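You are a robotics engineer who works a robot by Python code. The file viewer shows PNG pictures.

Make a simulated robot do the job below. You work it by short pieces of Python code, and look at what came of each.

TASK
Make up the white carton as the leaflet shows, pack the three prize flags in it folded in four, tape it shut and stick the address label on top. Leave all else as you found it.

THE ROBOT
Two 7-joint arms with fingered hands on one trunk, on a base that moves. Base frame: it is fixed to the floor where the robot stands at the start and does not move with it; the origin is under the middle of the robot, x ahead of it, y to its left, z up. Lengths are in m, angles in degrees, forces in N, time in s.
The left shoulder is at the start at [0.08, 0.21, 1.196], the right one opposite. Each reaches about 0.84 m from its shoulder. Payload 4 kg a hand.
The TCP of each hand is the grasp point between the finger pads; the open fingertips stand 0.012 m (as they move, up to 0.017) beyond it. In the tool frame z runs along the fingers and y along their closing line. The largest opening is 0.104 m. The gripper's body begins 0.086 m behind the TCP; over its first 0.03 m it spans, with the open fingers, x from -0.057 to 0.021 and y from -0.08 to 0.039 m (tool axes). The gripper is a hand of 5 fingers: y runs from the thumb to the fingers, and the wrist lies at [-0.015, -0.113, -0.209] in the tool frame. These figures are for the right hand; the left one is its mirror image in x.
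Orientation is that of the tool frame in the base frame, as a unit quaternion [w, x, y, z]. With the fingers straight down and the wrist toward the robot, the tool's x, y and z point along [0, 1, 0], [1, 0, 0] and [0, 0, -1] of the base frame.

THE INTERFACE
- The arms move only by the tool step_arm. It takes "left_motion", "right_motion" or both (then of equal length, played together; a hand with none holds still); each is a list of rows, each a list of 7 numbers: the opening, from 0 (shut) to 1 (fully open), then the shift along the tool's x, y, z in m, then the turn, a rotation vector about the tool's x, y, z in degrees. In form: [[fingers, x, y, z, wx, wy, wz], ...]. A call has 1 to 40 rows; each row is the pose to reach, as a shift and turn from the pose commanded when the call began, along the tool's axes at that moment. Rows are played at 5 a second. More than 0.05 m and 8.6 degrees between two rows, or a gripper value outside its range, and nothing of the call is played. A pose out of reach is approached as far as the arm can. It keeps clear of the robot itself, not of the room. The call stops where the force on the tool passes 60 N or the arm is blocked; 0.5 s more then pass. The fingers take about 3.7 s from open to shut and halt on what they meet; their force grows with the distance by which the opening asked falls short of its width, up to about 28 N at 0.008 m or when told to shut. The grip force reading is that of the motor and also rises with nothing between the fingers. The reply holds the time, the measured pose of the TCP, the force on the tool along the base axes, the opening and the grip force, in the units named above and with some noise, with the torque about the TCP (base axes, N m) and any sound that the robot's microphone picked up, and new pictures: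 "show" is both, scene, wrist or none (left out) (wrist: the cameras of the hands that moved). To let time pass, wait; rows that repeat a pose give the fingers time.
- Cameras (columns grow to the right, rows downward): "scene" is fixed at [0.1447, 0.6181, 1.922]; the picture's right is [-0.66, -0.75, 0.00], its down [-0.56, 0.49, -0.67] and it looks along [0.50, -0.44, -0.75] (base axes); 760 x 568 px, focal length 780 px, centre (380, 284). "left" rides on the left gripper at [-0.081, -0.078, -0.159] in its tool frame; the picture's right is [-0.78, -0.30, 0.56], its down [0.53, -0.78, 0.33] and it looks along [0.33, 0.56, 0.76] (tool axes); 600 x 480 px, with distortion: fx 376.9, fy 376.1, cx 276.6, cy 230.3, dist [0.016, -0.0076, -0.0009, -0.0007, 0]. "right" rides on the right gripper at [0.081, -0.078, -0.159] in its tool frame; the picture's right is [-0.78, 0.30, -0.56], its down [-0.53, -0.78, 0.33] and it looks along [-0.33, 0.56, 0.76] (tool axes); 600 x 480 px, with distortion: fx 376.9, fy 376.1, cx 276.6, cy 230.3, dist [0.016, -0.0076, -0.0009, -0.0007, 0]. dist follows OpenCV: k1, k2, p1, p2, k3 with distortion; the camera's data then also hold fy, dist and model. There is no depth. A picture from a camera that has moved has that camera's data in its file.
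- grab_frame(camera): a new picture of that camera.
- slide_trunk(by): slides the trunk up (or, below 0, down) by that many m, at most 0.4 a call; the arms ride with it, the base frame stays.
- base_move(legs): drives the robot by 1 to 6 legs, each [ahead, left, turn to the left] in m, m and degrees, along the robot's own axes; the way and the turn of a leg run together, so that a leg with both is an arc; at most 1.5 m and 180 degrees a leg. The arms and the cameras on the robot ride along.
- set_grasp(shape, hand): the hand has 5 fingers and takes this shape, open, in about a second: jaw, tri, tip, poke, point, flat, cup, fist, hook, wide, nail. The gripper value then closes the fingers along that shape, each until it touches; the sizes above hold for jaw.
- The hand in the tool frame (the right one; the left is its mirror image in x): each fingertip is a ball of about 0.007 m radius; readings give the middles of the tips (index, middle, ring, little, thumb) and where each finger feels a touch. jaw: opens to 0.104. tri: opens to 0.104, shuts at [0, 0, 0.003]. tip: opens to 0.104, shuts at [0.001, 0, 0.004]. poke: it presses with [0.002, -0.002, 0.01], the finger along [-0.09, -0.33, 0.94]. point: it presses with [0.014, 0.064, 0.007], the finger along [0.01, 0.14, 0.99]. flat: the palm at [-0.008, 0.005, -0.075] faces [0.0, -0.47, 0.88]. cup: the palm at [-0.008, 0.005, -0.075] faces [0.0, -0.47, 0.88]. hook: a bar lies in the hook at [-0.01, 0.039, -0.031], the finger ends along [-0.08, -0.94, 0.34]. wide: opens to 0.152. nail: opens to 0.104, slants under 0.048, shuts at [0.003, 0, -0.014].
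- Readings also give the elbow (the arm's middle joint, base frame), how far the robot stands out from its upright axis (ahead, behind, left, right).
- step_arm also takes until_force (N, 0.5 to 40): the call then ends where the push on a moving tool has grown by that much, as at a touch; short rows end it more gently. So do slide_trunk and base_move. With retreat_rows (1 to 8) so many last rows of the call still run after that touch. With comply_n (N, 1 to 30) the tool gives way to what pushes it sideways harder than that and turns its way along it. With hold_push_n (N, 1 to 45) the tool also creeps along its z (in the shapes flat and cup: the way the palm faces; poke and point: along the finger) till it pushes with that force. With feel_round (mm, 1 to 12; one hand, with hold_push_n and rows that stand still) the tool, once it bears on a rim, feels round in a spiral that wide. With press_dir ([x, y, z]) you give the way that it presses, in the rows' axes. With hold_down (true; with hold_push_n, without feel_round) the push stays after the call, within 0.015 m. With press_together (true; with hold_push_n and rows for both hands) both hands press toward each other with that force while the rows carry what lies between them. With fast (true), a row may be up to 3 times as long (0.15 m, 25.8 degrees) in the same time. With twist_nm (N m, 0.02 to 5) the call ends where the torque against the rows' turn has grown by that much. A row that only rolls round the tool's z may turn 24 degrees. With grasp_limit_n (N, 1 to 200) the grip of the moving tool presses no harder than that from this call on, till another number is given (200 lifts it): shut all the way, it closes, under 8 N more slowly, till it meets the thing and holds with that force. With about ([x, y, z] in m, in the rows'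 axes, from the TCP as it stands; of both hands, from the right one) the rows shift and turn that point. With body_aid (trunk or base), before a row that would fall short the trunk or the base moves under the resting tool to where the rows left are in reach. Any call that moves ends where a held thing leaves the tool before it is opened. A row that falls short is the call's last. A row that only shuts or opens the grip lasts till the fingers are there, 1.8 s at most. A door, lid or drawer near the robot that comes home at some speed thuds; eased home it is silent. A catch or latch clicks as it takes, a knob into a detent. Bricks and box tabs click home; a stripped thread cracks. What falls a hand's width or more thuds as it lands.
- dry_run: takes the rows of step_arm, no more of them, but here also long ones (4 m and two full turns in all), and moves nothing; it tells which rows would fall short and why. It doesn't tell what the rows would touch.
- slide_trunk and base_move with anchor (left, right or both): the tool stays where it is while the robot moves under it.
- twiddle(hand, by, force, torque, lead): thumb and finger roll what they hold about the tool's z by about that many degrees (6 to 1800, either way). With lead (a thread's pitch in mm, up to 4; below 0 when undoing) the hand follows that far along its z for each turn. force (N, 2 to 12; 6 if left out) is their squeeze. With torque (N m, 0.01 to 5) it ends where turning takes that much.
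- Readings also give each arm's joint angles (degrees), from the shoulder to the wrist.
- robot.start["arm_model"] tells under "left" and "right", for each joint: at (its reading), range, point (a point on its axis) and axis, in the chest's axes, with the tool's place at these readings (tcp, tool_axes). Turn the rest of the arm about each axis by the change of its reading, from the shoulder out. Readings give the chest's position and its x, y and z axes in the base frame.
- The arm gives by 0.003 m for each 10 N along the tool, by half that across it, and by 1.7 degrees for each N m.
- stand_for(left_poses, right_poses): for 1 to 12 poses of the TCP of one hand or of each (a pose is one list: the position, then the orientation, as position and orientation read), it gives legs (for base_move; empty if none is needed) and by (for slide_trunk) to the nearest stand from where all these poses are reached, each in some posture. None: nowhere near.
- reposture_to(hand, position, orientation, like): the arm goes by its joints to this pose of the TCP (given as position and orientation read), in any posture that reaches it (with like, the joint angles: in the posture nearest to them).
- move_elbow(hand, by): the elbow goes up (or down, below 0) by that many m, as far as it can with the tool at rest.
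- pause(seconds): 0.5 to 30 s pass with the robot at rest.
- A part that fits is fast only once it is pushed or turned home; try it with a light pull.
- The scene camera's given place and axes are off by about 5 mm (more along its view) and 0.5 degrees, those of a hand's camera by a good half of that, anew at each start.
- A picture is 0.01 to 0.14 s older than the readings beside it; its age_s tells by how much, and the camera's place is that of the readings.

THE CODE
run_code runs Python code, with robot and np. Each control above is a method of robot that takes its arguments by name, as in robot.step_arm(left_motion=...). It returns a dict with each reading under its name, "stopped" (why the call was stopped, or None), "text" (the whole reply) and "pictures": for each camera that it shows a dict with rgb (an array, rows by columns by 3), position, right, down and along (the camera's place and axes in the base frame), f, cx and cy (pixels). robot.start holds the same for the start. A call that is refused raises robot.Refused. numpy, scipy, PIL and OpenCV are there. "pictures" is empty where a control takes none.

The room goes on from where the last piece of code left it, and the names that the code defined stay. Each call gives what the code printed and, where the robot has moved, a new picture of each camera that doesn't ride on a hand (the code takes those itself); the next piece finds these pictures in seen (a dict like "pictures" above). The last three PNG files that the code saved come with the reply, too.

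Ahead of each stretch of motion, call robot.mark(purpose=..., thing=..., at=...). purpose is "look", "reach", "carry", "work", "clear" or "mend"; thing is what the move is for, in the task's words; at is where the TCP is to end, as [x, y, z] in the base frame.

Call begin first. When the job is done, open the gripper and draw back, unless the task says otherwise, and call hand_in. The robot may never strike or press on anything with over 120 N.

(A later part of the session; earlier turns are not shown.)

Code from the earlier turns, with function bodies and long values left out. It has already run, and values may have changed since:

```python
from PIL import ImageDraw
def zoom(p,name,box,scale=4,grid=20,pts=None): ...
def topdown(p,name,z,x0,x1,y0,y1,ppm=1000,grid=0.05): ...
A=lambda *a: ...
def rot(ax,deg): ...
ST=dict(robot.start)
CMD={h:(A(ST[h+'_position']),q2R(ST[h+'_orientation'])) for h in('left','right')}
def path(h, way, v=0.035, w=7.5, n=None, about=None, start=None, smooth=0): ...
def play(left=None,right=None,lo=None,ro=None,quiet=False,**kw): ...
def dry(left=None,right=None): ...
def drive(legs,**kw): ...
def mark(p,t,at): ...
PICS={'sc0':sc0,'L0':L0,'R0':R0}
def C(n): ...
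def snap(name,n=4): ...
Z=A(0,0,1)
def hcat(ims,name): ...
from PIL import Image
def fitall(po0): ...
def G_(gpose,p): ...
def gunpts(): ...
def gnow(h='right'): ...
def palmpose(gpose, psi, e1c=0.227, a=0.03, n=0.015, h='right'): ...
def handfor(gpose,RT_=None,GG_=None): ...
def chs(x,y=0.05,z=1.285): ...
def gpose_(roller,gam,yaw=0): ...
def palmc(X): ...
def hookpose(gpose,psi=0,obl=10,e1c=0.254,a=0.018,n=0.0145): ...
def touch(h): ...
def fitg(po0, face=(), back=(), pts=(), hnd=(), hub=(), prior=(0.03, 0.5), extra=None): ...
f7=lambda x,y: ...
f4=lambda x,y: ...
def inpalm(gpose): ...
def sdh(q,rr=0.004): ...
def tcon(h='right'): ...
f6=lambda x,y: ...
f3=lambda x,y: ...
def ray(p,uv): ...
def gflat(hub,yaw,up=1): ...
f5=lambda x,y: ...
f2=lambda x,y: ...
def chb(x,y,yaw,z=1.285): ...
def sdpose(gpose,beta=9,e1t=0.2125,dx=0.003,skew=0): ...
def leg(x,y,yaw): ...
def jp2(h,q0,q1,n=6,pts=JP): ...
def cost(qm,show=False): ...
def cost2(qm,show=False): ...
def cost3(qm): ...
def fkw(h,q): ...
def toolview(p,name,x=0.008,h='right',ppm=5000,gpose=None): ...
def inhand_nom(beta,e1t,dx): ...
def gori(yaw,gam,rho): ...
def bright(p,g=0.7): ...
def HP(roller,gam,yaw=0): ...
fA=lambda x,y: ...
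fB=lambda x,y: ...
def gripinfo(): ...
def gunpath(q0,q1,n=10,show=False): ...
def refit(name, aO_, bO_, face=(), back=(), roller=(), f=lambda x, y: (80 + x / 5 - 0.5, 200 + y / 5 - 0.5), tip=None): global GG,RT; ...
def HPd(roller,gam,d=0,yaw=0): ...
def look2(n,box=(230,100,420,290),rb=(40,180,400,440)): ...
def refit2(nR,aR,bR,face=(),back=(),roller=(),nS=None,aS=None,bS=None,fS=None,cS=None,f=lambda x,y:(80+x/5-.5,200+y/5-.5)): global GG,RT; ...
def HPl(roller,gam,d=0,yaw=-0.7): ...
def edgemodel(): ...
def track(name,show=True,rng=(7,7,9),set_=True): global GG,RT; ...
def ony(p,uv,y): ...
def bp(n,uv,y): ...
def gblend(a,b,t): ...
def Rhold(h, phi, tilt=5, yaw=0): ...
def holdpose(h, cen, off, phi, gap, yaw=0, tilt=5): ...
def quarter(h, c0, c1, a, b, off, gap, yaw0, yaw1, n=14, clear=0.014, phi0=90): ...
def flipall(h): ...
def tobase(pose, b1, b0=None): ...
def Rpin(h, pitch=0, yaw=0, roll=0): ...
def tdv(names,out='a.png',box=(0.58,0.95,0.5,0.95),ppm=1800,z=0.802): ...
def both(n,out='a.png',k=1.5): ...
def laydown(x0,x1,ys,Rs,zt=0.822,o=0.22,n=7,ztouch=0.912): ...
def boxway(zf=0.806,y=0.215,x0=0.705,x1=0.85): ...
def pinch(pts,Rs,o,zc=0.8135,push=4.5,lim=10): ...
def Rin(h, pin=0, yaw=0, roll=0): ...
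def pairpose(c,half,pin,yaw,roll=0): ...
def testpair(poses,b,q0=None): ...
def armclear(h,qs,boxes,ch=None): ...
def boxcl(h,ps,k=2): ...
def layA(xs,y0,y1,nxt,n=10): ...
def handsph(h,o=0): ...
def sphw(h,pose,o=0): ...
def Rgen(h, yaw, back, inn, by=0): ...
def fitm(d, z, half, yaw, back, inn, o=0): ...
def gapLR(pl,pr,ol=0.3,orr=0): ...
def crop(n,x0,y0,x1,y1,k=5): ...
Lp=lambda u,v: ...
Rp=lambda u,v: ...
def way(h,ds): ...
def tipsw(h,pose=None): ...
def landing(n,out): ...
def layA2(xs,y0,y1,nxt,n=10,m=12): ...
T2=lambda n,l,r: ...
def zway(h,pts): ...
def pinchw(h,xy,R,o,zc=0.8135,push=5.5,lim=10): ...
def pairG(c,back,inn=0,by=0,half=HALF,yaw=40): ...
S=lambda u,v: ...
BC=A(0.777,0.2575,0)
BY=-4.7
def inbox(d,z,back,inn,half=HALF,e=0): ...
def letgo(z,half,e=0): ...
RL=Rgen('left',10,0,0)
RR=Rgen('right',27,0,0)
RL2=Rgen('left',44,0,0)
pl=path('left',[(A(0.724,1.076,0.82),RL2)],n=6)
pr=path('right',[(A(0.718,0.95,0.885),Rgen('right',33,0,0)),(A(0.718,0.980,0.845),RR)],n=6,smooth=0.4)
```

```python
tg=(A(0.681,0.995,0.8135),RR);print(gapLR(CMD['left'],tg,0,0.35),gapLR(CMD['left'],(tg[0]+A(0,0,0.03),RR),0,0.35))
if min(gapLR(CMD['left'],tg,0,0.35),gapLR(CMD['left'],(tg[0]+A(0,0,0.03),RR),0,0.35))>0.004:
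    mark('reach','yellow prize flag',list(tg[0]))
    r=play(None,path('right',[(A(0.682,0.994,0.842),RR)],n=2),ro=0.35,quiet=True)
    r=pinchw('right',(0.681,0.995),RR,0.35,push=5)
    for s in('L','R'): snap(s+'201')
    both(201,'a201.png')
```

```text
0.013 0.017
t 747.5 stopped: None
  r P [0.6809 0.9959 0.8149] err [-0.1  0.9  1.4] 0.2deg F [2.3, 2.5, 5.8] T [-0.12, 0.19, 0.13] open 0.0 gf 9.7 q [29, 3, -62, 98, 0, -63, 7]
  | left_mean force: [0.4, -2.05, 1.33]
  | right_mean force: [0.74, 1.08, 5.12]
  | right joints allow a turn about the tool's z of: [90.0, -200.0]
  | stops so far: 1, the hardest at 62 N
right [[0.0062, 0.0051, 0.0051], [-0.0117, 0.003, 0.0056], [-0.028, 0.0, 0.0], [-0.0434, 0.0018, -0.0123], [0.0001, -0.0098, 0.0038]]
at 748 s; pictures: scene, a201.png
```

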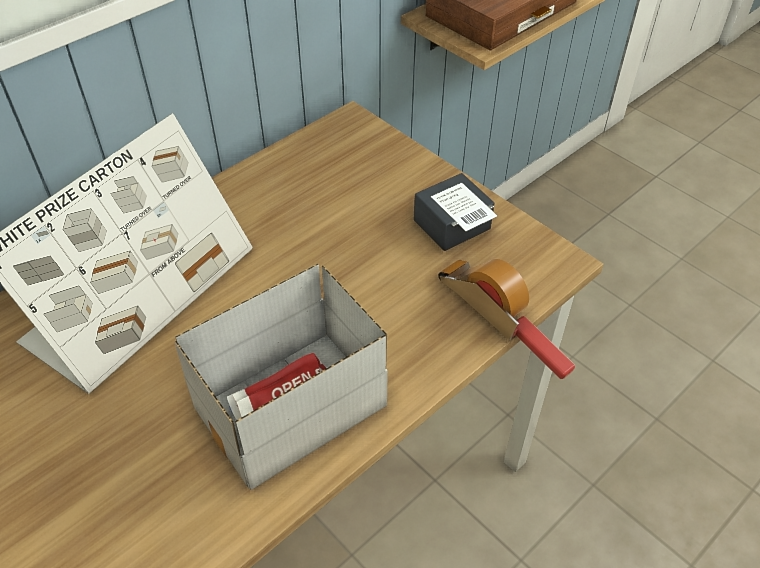

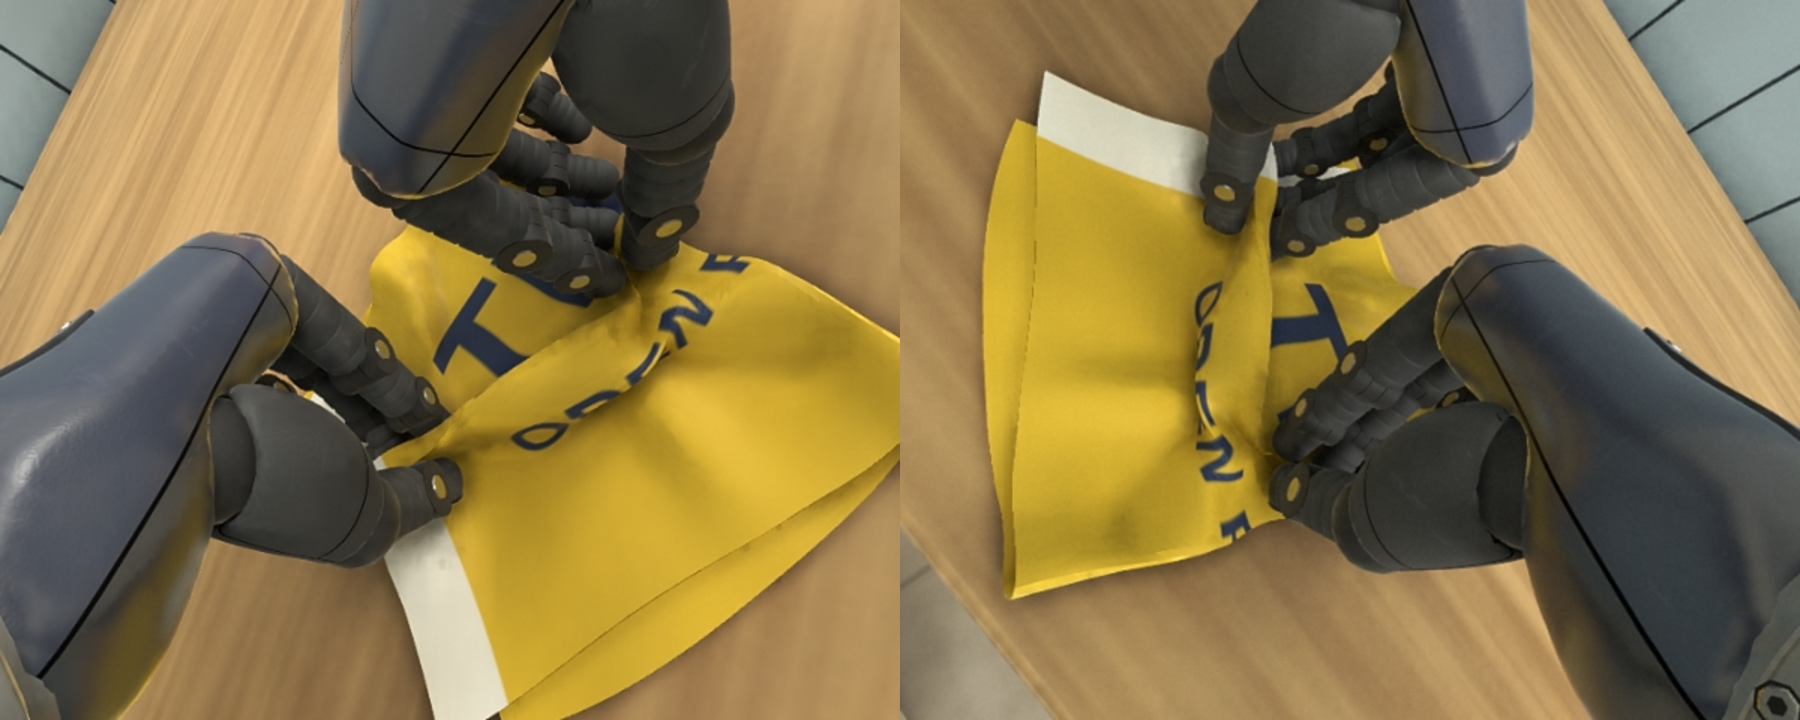

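```python
for yl,yr in ((40,40),(35,40),(35,45),(30,45),(30,50),(25,50),(25,55)):
    print(yl,yr,gapLR((A(0.714,1.076,0.875),Rgen('left',yl,0,0)),(A(0.714,0.985,0.875),Rgen('right',yr,0,0)),0,0),[np.round(x,3) for x in fitm(0.02,0.862,0.0455,yl,6,0)[:2]],[np.round(x,3) for x in fitm(0.02,0.862,0.0455,yr,6,0)[:2]])
```

```text
40 40 0.012 [array([-0.072, -0.003, -0.045]), array([-0.053,  0.003,  0.001])] [array([-0.072, -0.003, -0.045]), array([-0.053,  0.003,  0.001])]
35 40 0.014 [array([-0.071, -0.005, -0.042]), array([-0.049,  0.001, -0.003])] [array([-0.072, -0.003, -0.045]), array([-0.053,  0.003,  0.001])]
35 45 0.013 [array([-0.071, -0.005, -0.042]), array([-0.049,  0.001, -0.003])] [array([-0.074, -0.002, -0.047]), array([-0.058,  0.004,  0.005])]
30 45 0.015 [array([-0.07 , -0.007, -0.04 ]), array([-0.045, -0.001, -0.007])] [array([-0.074, -0.002, -0.047]), array([-0.058,  0.004,  0.005])]
30 50 0.014 [array([-0.07 , -0.007, -0.04 ]), array([-0.045, -0.001, -0.007])] [array([-0.076, -0.001, -0.049]), array([-0.062,  0.005,  0.008])]
25 50 0.016 [array([-0.069, -0.01 , -0.038]), array([-0.041, -0.003, -0.012])] [array([-0.076, -0.001, -0.049]), array([-0.062,  0.005,  0.008])]
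25 55 0.016 [array([-0.069, -0.01 , -0.038]), array([-0.041, -0.003, -0.012])] [array([-0.078, -0.   , -0.046]), array([-0.067,  0.006,  0.01 ])]
at 748 s; pictures: none, as the robot has not moved
```

```python
def pairY(c,back,by=0,half=0.0455,yl=25,yr=50):
    return {'left':(A(c)+rot(Z,by)@A(0,half,0),Rgen('left',yl,back,0,by)),'right':(A(c)+rot(Z,by)@A(0,-half,0),Rgen('right',yr,back,0,by))}
mark('work','yellow prize flag',[0.708,1.035,0.875])
w=pairY((0.706,1.036,0.875),0,-12)
pl=path('left',[w['left']],n=5);pr=path('right',[w['right']],n=5)
print([gapLR(a,b,0,0) for a,b in zip(pl,pr)],[round(np.linalg.norm(a[0]-b[0]),4) for a,b in zip(pl,pr)])
r=play(pl,pr,lo=0,ro=0)
for s in('L','R'): snap(s+'202')
both(202,'a202.png');print(ST['left_fingertips'])
```

```text
[np.float64(0.013), np.float64(0.013), np.float64(0.014), np.float64(0.016), np.float64(0.016)] [np.float64(0.0905), np.float64(0.0901), np.float64(0.0901), np.float64(0.0904), np.float64(0.091)]
t 748.9 stopped: None
  l P [0.7152 1.0808 0.8726] err [-0.3  0.3 -2.4] 0.4deg F [0.1, -3.4, -0.3] T [0.24, -0.22, -0.03] open 0.0 gf 9.7 q [55, 48, -99, 104, 36, -57, 18]
  r P [0.6962 0.9916 0.8729] err [-0.3  0.1 -2.1] 0.2deg F [1.0, 0.9, -0.9] T [0.02, 0.25, 0.04] open 0.0 gf 9.9 q [27, 16, -60, 103, 15, -73, 0]
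  | left joints allow a turn about the tool's z of: [190.0, -90.0]
  | right joints allow a turn about the tool's z of: [90.0, -190.0]
  | stops so far: 1, the hardest at 62 N
[[-0.0061, 0.0043, 0.0048], [0.0103, 0.0038, 0.0049], [0.0279, 0.0008, 0.0011], [0.0431, 0.0423, -0.012], [-0.0009, -0.0121, 0.0028]]
at 749 s; pictures: scene, a202.png
```

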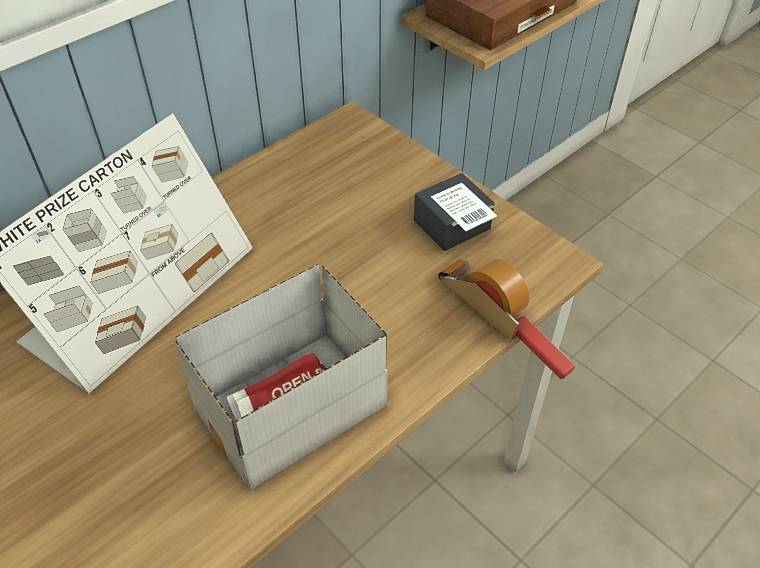

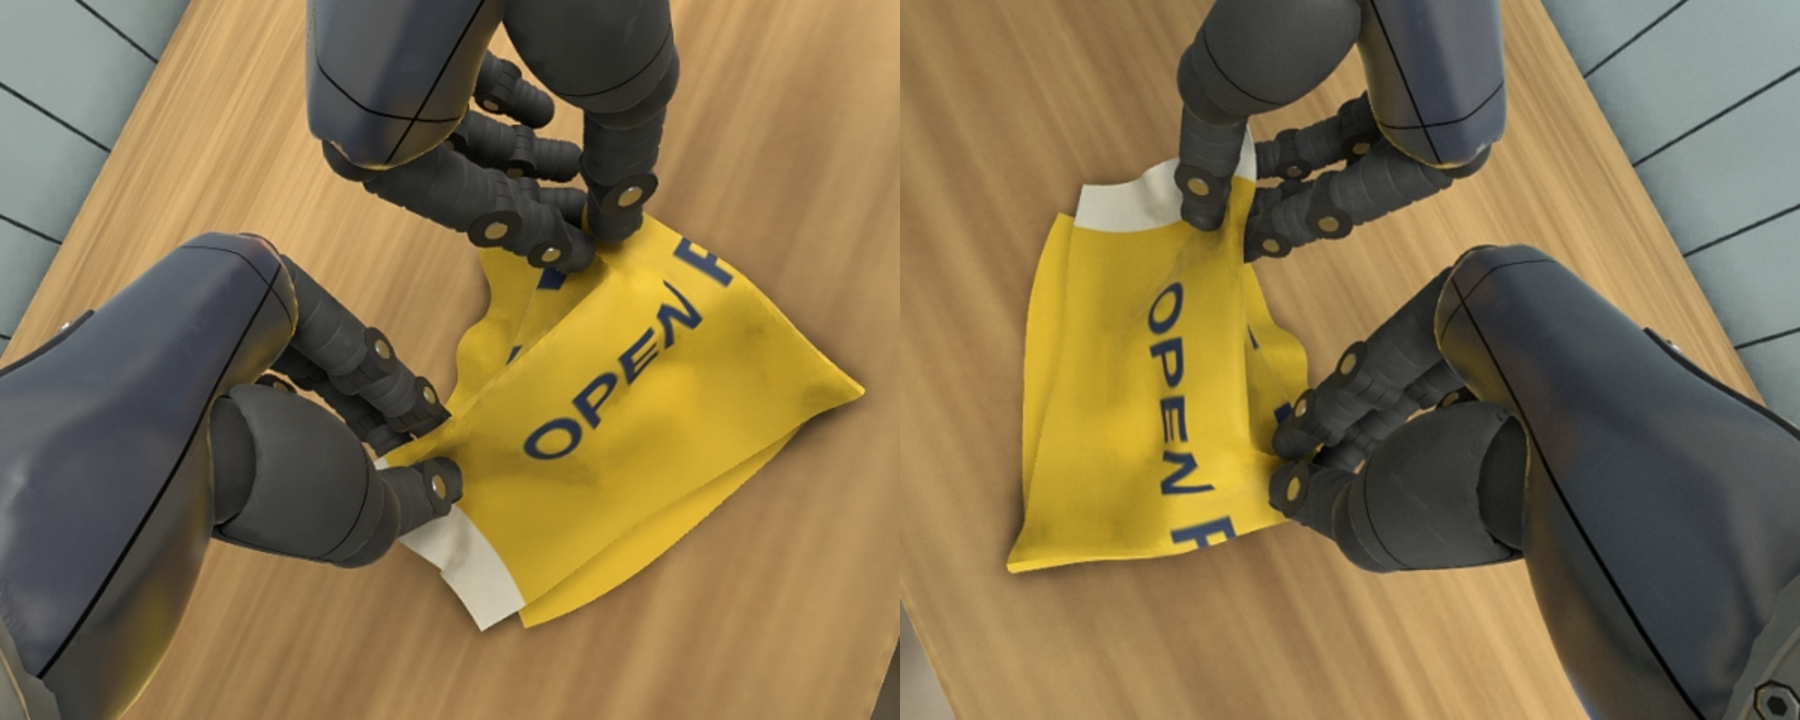

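```python
mark('carry','yellow prize flag',[0.77,0.262,1.125])
w=[pairY((0.71,1.04,0.96),0,-5),pairY((0.727,1.055,1.125),10,0)]
pl=path('left',[x['left'] for x in w],n=8,smooth=0.5);pr=path('right',[x['right'] for x in w],n=8,smooth=0.5)
print([gapLR(a,b,0,0) for a,b in zip(pl,pr)]);dry(pl,pr)
r=play(pl,pr,lo=0,ro=0)
r=drive([leg(0.308,0.247,-4.7)])
for s in('sc','L','R'): snap(s+'203')
both(203,'a203.png');zoom(C('sc203'),'s203.png',(130,200,450,500),4,0)
for d in (0.01,0.015,0.02): print(d,fitm(d,0.865,0.0525,25,5,0,0.6)[:2])
```

```text
[np.float64(0.016), np.float64(0.016), np.float64(0.016), np.float64(0.016), np.float64(0.016), np.float64(0.016), np.float64(0.016), np.float64(0.016)]
every row is in reach
left fingertips at the last pose, as now bent (base frame): [[0.727, 1.093, 1.118], [0.734, 1.108, 1.117], [0.738, 1.126, 1.12], [0.785, 1.121, 1.125], [0.715, 1.105, 1.122]]
right fingertips at the last pose, as now bent (base frame): [[0.726, 1.017, 1.118], [0.736, 1.004, 1.116], [0.749, 0.991, 1.119], [0.764, 0.983, 1.129], [0.721, 1.001, 1.12]]
t 751.1 stopped: None
  l P [0.7267 1.1001 1.1231] err [-0.3 -0.4 -1.9] 0.1deg F [2.0, -4.3, 0.7] T [0.6, 0.21, 0.03] open 0.0 gf 10.4 q [37, 79, -59, 104, 72, -97, 35]
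  r P [0.7278 1.0098 1.1228] err [ 0.8  0.3 -2.2] 0.3deg F [-0.5, 1.0, 0.2] T [-0.13, 0.15, -0.14] open 0.0 gf 10.4 q [9, 67, -40, 92, 60, -104, 12]
  | left joints allow a turn about the tool's z of: [130.0, -90.0]
  | right joints allow a turn about the tool's z of: [90.0, -100.0]
  | stops so far: 1, the hardest at 62 N
t 755.4 stopped: None
  l P [0.7759 0.3156 1.1225] err [0. 0. 0.] 0.0deg F [-0.4, -3.8, 1.1] T [0.49, 0.0, 0.2] open 0.0 gf 9.6 q [37, 79, -59, 104, 72, -96, 35]
  r P [0.7699 0.2253 1.1228] err [0. 0. 0.] 0.0deg F [0.7, -0.6, 0.1] T [0.21, 0.13, 0.04] open 0.0 gf 9.7 q [9, 67, -40, 92, 60, -104, 12]
  | stops so far: 1, the hardest at 62 N
[0.3096, 0.2527, -4.6] [0.3104, 0.2514, 1.2509]
0.01 (array([-0.0421, -0.0066, -0.0439]), array([-0.0305, -0.004 , -0.0051]))
0.015 (array([-0.0471, -0.0016, -0.0439]), array([-0.0355,  0.001 , -0.0051]))
0.02 (array([-0.0521,  0.0034, -0.0439]), array([-0.0405,  0.006 , -0.0051]))
at 756 s; pictures: scene, a203.png, s203.png
```

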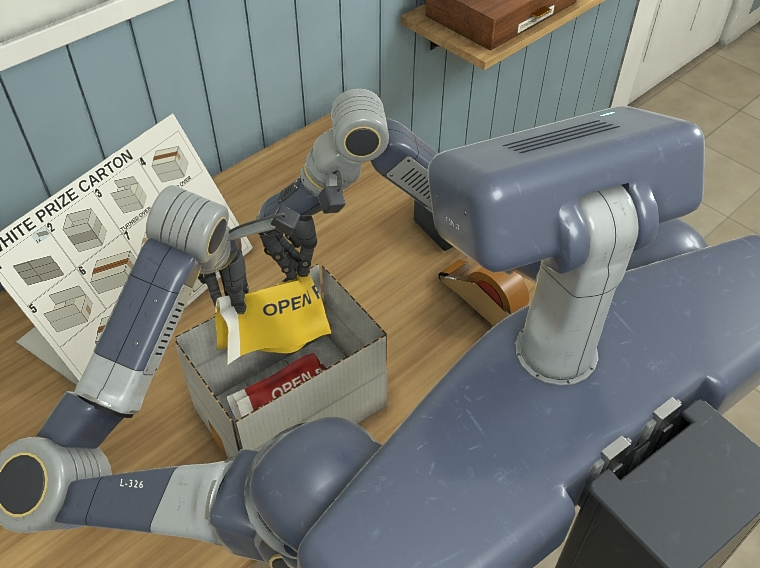

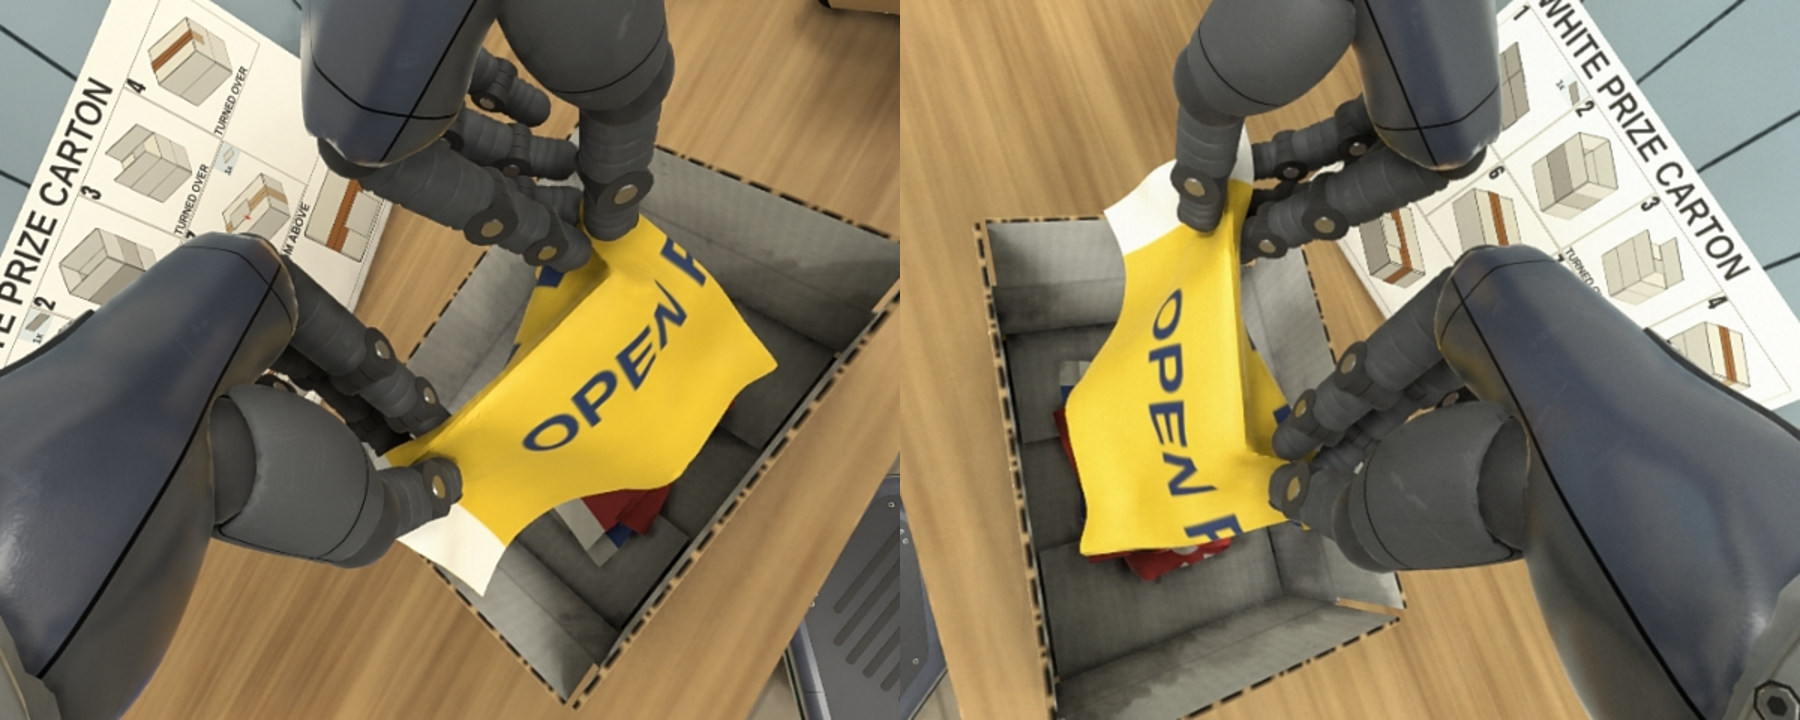

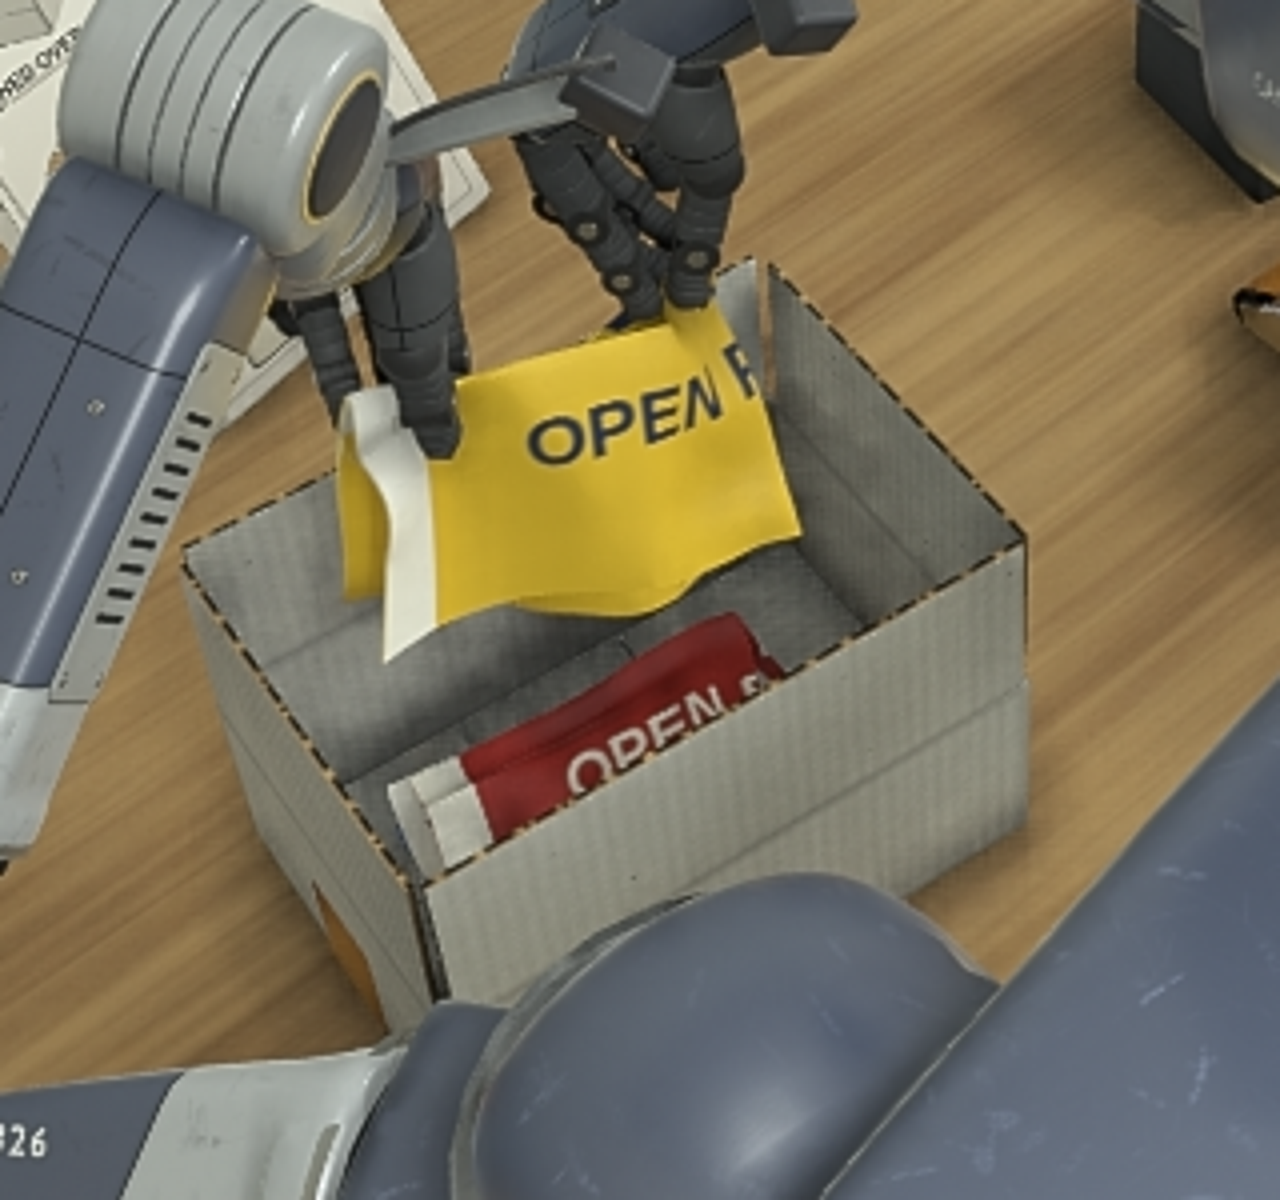

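```python
print(T2(193,(545,305),(1258,490)),T2(193,(670,373),(1113,529)),T2(193,(563,571),(1062,317)))
mark('carry','yellow prize flag',[0.794,0.26,0.866])
inboxY=lambda d,z,b,half=0.0455,e=0.003: pairY(BC+rot(Z,BY)@A(d,e,z),b,BY,half)
seq=[(-0.012,1.01,14),(-0.048,0.95,26),(-0.057,0.908,28),(-0.018,0.884,14),(0.017,0.866,5)]
for s in seq: print(s,[np.round(x,3) for x in fitm(s[0],s[1],0.0485,25,s[2],0,0.3)[:2]],[np.round(x,3) for x in fitm(s[0],s[1],0.0425,50,s[2],0)[:2]])
w=[inboxY(*s) for s in seq]
pl=path('left',[x['left'] for x in w],n=15,smooth=0.5);pr=path('right',[x['right'] for x in w],n=15,smooth=0.5)
print(min(gapLR(a,b,0,0) for a,b in zip(pl,pr)),boxcl('left',pl),boxcl('right',pr));dry(pl,pr)
r=play(pl,pr,lo=0,ro=0)
for s in('L','R'): snap(s+'204')
both(204,'a204.png')
```

```text
(array([0.8079, 0.1832, 0.8577]), [0.0008, 0.0008]) (array([0.7163, 0.208 , 0.8477]), [0.001, 0.001]) (array([0.748 , 0.3556, 0.8255]), [0.0004, 0.0004])
(-0.012, 1.01, 14) [array([-0.1, -0.1, -0.1]), array([-0.1, -0.1, -0.1])] [array([-0.1, -0.1, -0.1]), array([-0.1, -0.1, -0.1])]
(-0.048, 0.95, 26) [array([-0.1, -0.1, -0.1]), array([-0.006, -0.053, -0.041])] [array([-0.1, -0.1, -0.1]), array([-0.022, -0.042, -0.053])]
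(-0.057, 0.908, 28) [array([-0.035, -0.085, -0.041]), array([ 0.002, -0.056, -0.027])] [array([-0.017, -0.087, -0.053]), array([-0.014, -0.048, -0.028])]
(-0.018, 0.884, 14) [array([-0.033, -0.045, -0.041]), array([-0.026, -0.031, -0.017])] [array([-0.047, -0.046, -0.053]), array([-0.041, -0.023, -0.008])]
(0.017, 0.866, 5) [array([-0.06 , -0.009, -0.041]), array([-0.038, -0.005, -0.009])] [array([-0.078, -0.009, -0.053]), array([-0.059,  0.001,  0.002])]
0.016 (22, np.float64(0.0), np.float64(0.088), array([ 47.,  51., -93.,  96.,  38., -62.,  29.])) (16, np.float64(0.0), np.float64(0.086), array([ 25.,  39., -67.,  85.,  43., -67.,  -6.]))
every row is in reach
left fingertips at the last pose, as now bent (base frame): [[0.798, 0.296, 0.861], [0.806, 0.31, 0.862], [0.812, 0.328, 0.865], [0.857, 0.319, 0.874], [0.787, 0.309, 0.865]]
right fingertips at the last pose, as now bent (base frame): [[0.789, 0.22, 0.861], [0.799, 0.206, 0.86], [0.81, 0.193, 0.864], [0.823, 0.184, 0.875], [0.783, 0.206, 0.863]]
t 759.1 stopped: None
  l P [0.7977 0.3028 0.8661] err [-0.2 -1.6  0.1] 0.3deg F [0.1, -3.5, 0.5] T [0.24, 0.08, 0.06] open 0.0 gf 10.2 q [47, 48, -91, 96, 36, -63, 26]
  r P [0.7905 0.2123 0.8653] err [ 0.  -1.4 -0.7] 0.1deg F [-0.9, 1.4, 0.6] T [-0.14, 0.05, 0.26] open 0.0 gf 9.6 q [19, 33, -55, 85, 37, -71, -11]
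  | left joints allow a turn about the tool's z of: [170.0, -90.0]
  | right joints allow a turn about the tool's z of: [90.0, -110.0]
  | stops so far: 1, the hardest at 62 N
at 759 s; pictures: scene, a204.png
```

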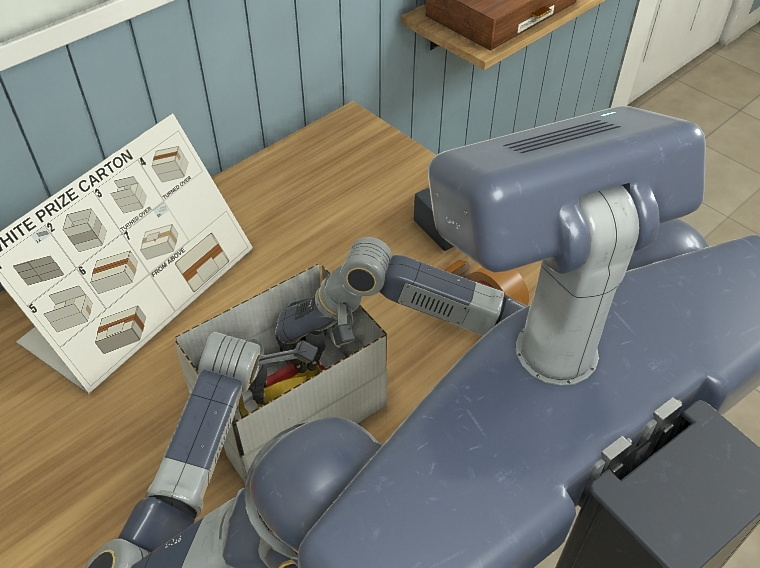

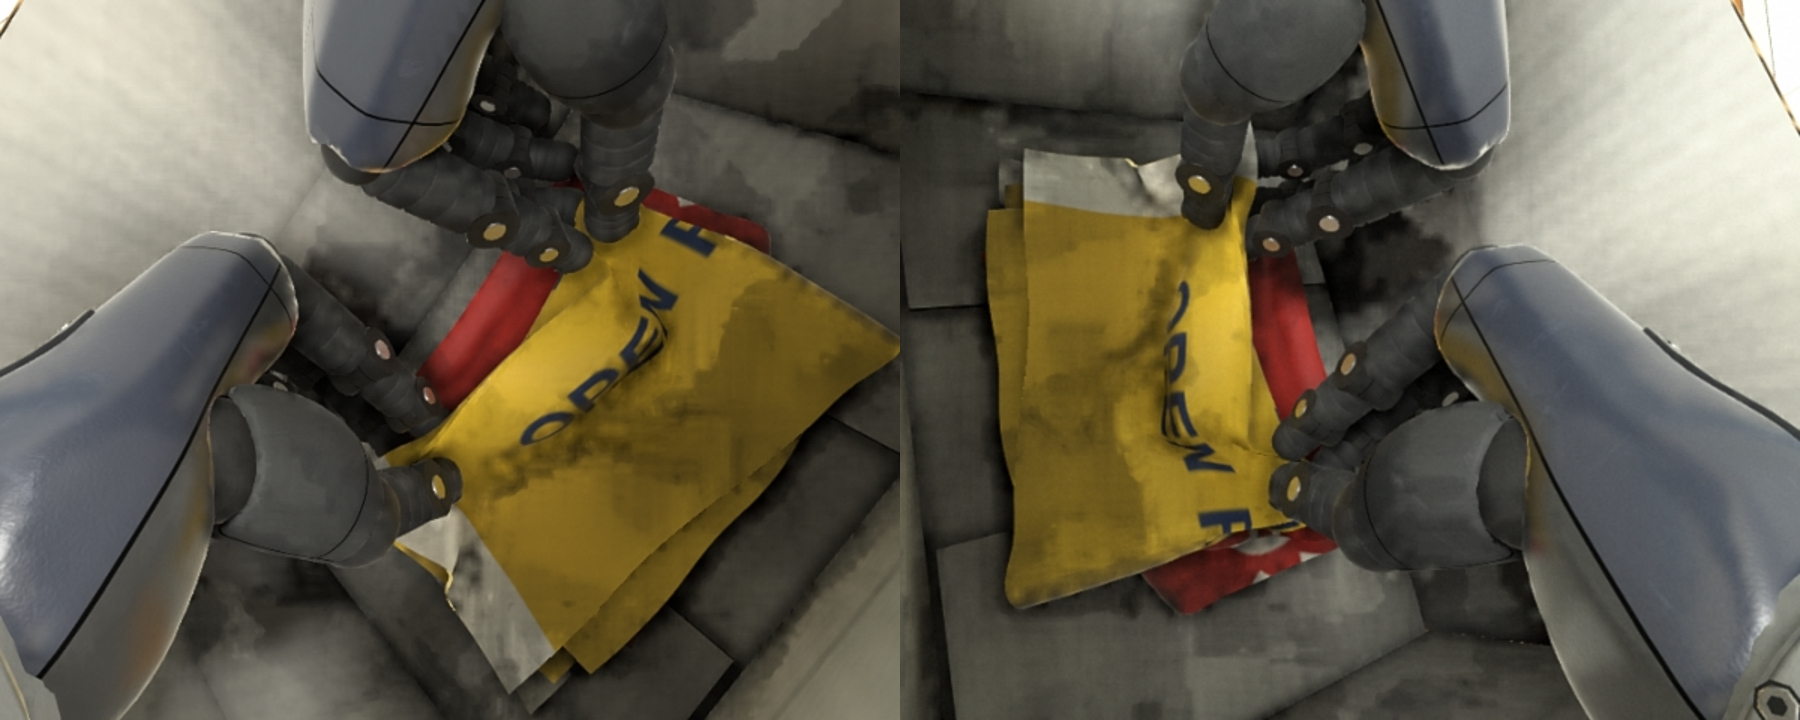

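```python
mark('clear','yellow prize flag',[0.767,0.26,1.07])
out=[(0.016,0.867,5),(0.015,0.91,6),(0.003,0.98,10),(-0.01,1.07,12)]
w=[inboxY(*s,half=0.049) for s in out]
P={h:[w[0][h]]*2+path(h,[x[h] for x in w[1:]],start=w[0][h],n=7,smooth=0.5) for h in('left','right')}
r=play(P['left'],P['right'],lo=0.24,ro=0.24)
for s in('sc','L','R'): snap(s+'205')
both(205,'a205.png');hcat([topdown(C(n),'/tmp/t.jpg',0.845,0.66,0.90,0.11,0.41,2600,0.05) for n in('L205','R205')],'t205.png')
zoom(C('sc205'),'s205.png',(150,240,410,500),4,0)
```

```text
t 761.4 stopped: None
  l P [0.7707 0.3088 1.0706] err [-0.6 -1.3  0.6] 0.4deg F [1.4, -2.5, 0.1] T [0.42, 0.1, -0.18] open 0.0255 gf 0.0 q [38, 73, -65, 106, 66, -93, 35]
  r P [0.7625 0.2111 1.0706] err [-0.8 -1.4  0.6] 0.4deg F [0.6, -1.8, -1.7] T [0.2, 0.05, 0.02] open 0.027 gf 0.0 q [12, 58, -42, 94, 57, -101, 8]
  | left joints allow a turn about the tool's z of: [140.0, -100.0]
  | right joints allow a turn about the tool's z of: [100.0, -100.0]
  | stops so far: 1, the hardest at 62 N
at 761 s; pictures: scene, a205.png, t205.png, s205.png
```

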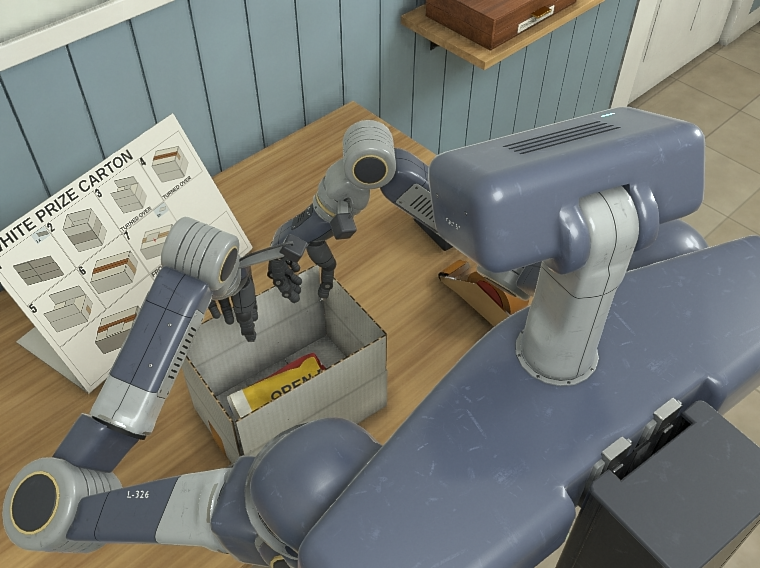

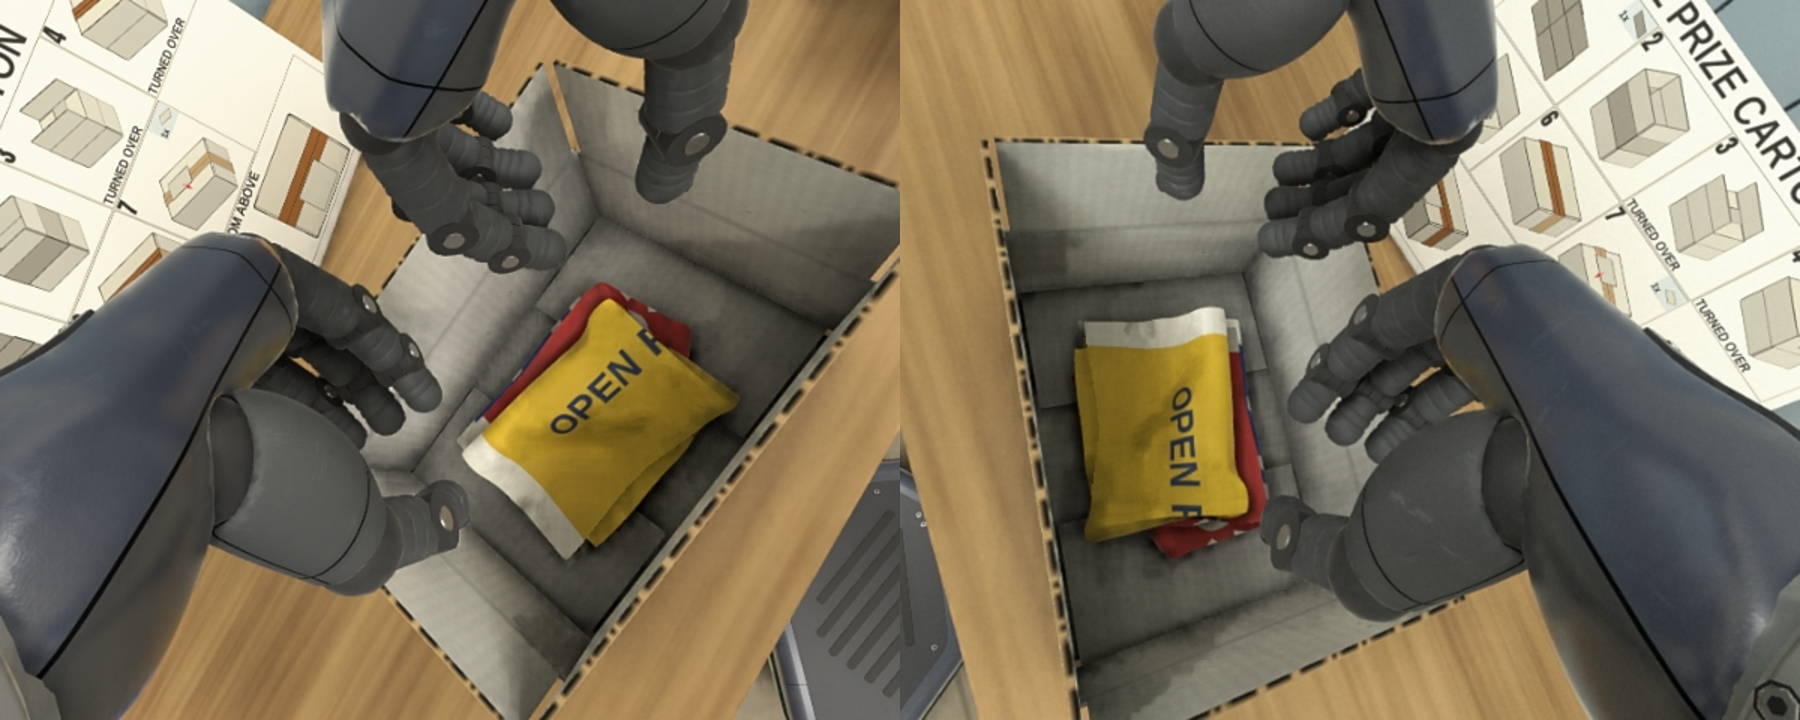

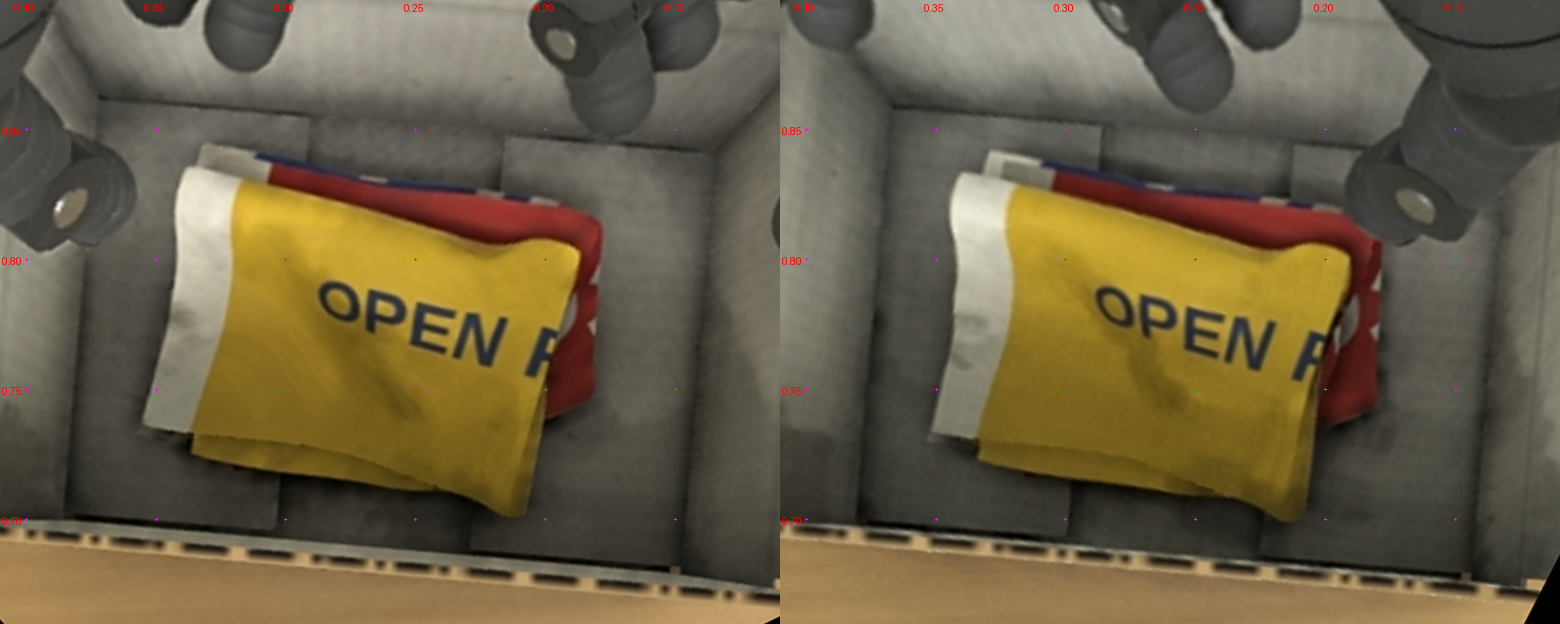

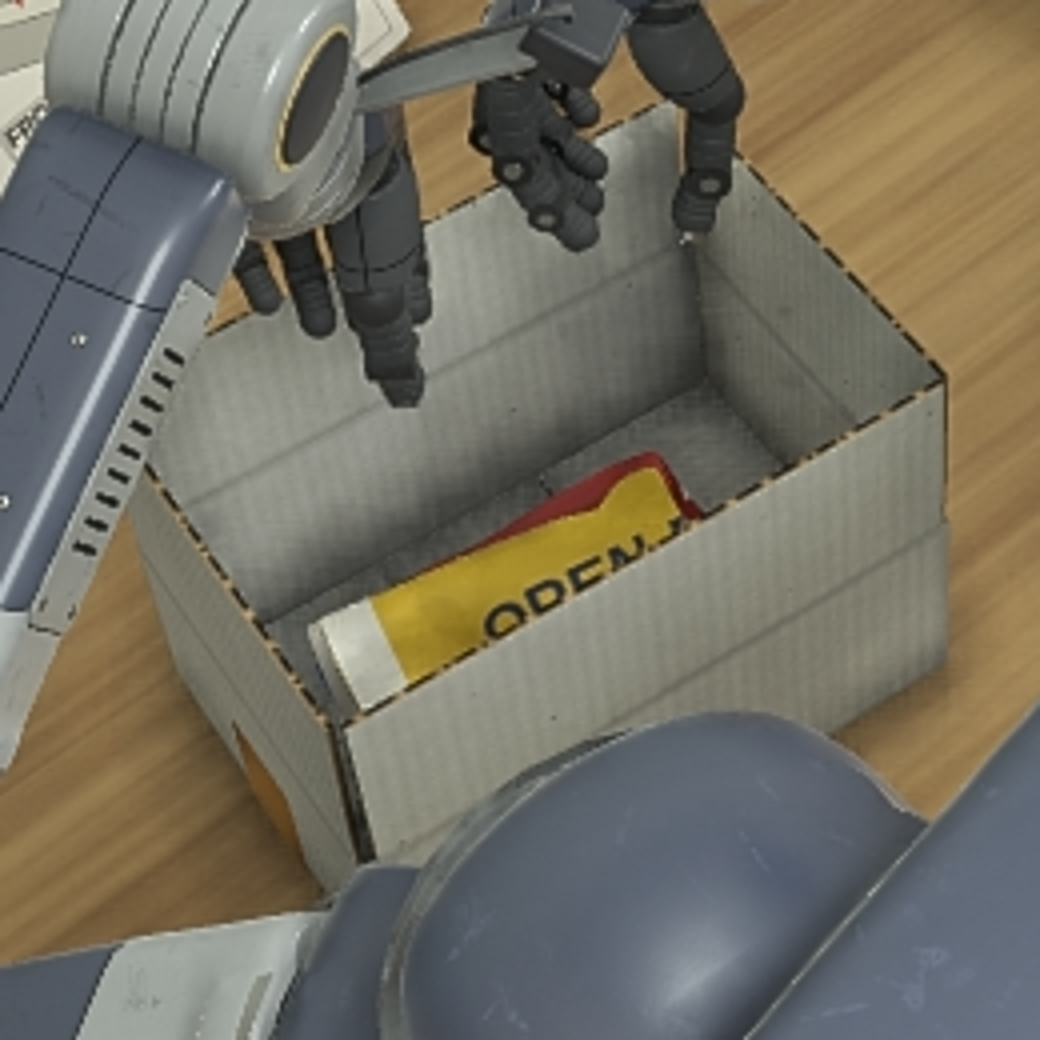

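```python
def sheet(names,out,box=(120,60,640,520),cols=5,k=0.72):
    ims=[]
    for n in names:
        im=Image.fromarray(C(n)['rgb']).crop(box);im=im.resize((int(im.width*k),int(im.height*k)),Image.LANCZOS);ImageDraw.Draw(im).text((4,4),n,fill=(255,0,0));ims.append(im)
    w,h=ims[0].size;R_=(len(ims)+cols-1)//cols;S=Image.new('RGB',(w*cols,h*R_))
    for i,im in enumerate(ims): S.paste(im,((i%cols)*w,(i//cols)*h))
    S.save(out)
ks=sorted([k for k in PICS if k.startswith('sc')],key=lambda s:int(s[2:]))
sheet([k for k in ks if 30<=int(k[2:])<=55][:20],'sh1.png')
sheet([k for k in ks if 54<=int(k[2:])<=73][:20],'sh2.png')
sheet([k for k in ks if 74<=int(k[2:])<=93][:20],'sh3.png')
```

```text
at 761 s; pictures: sh1.png, sh2.png, sh3.png
```

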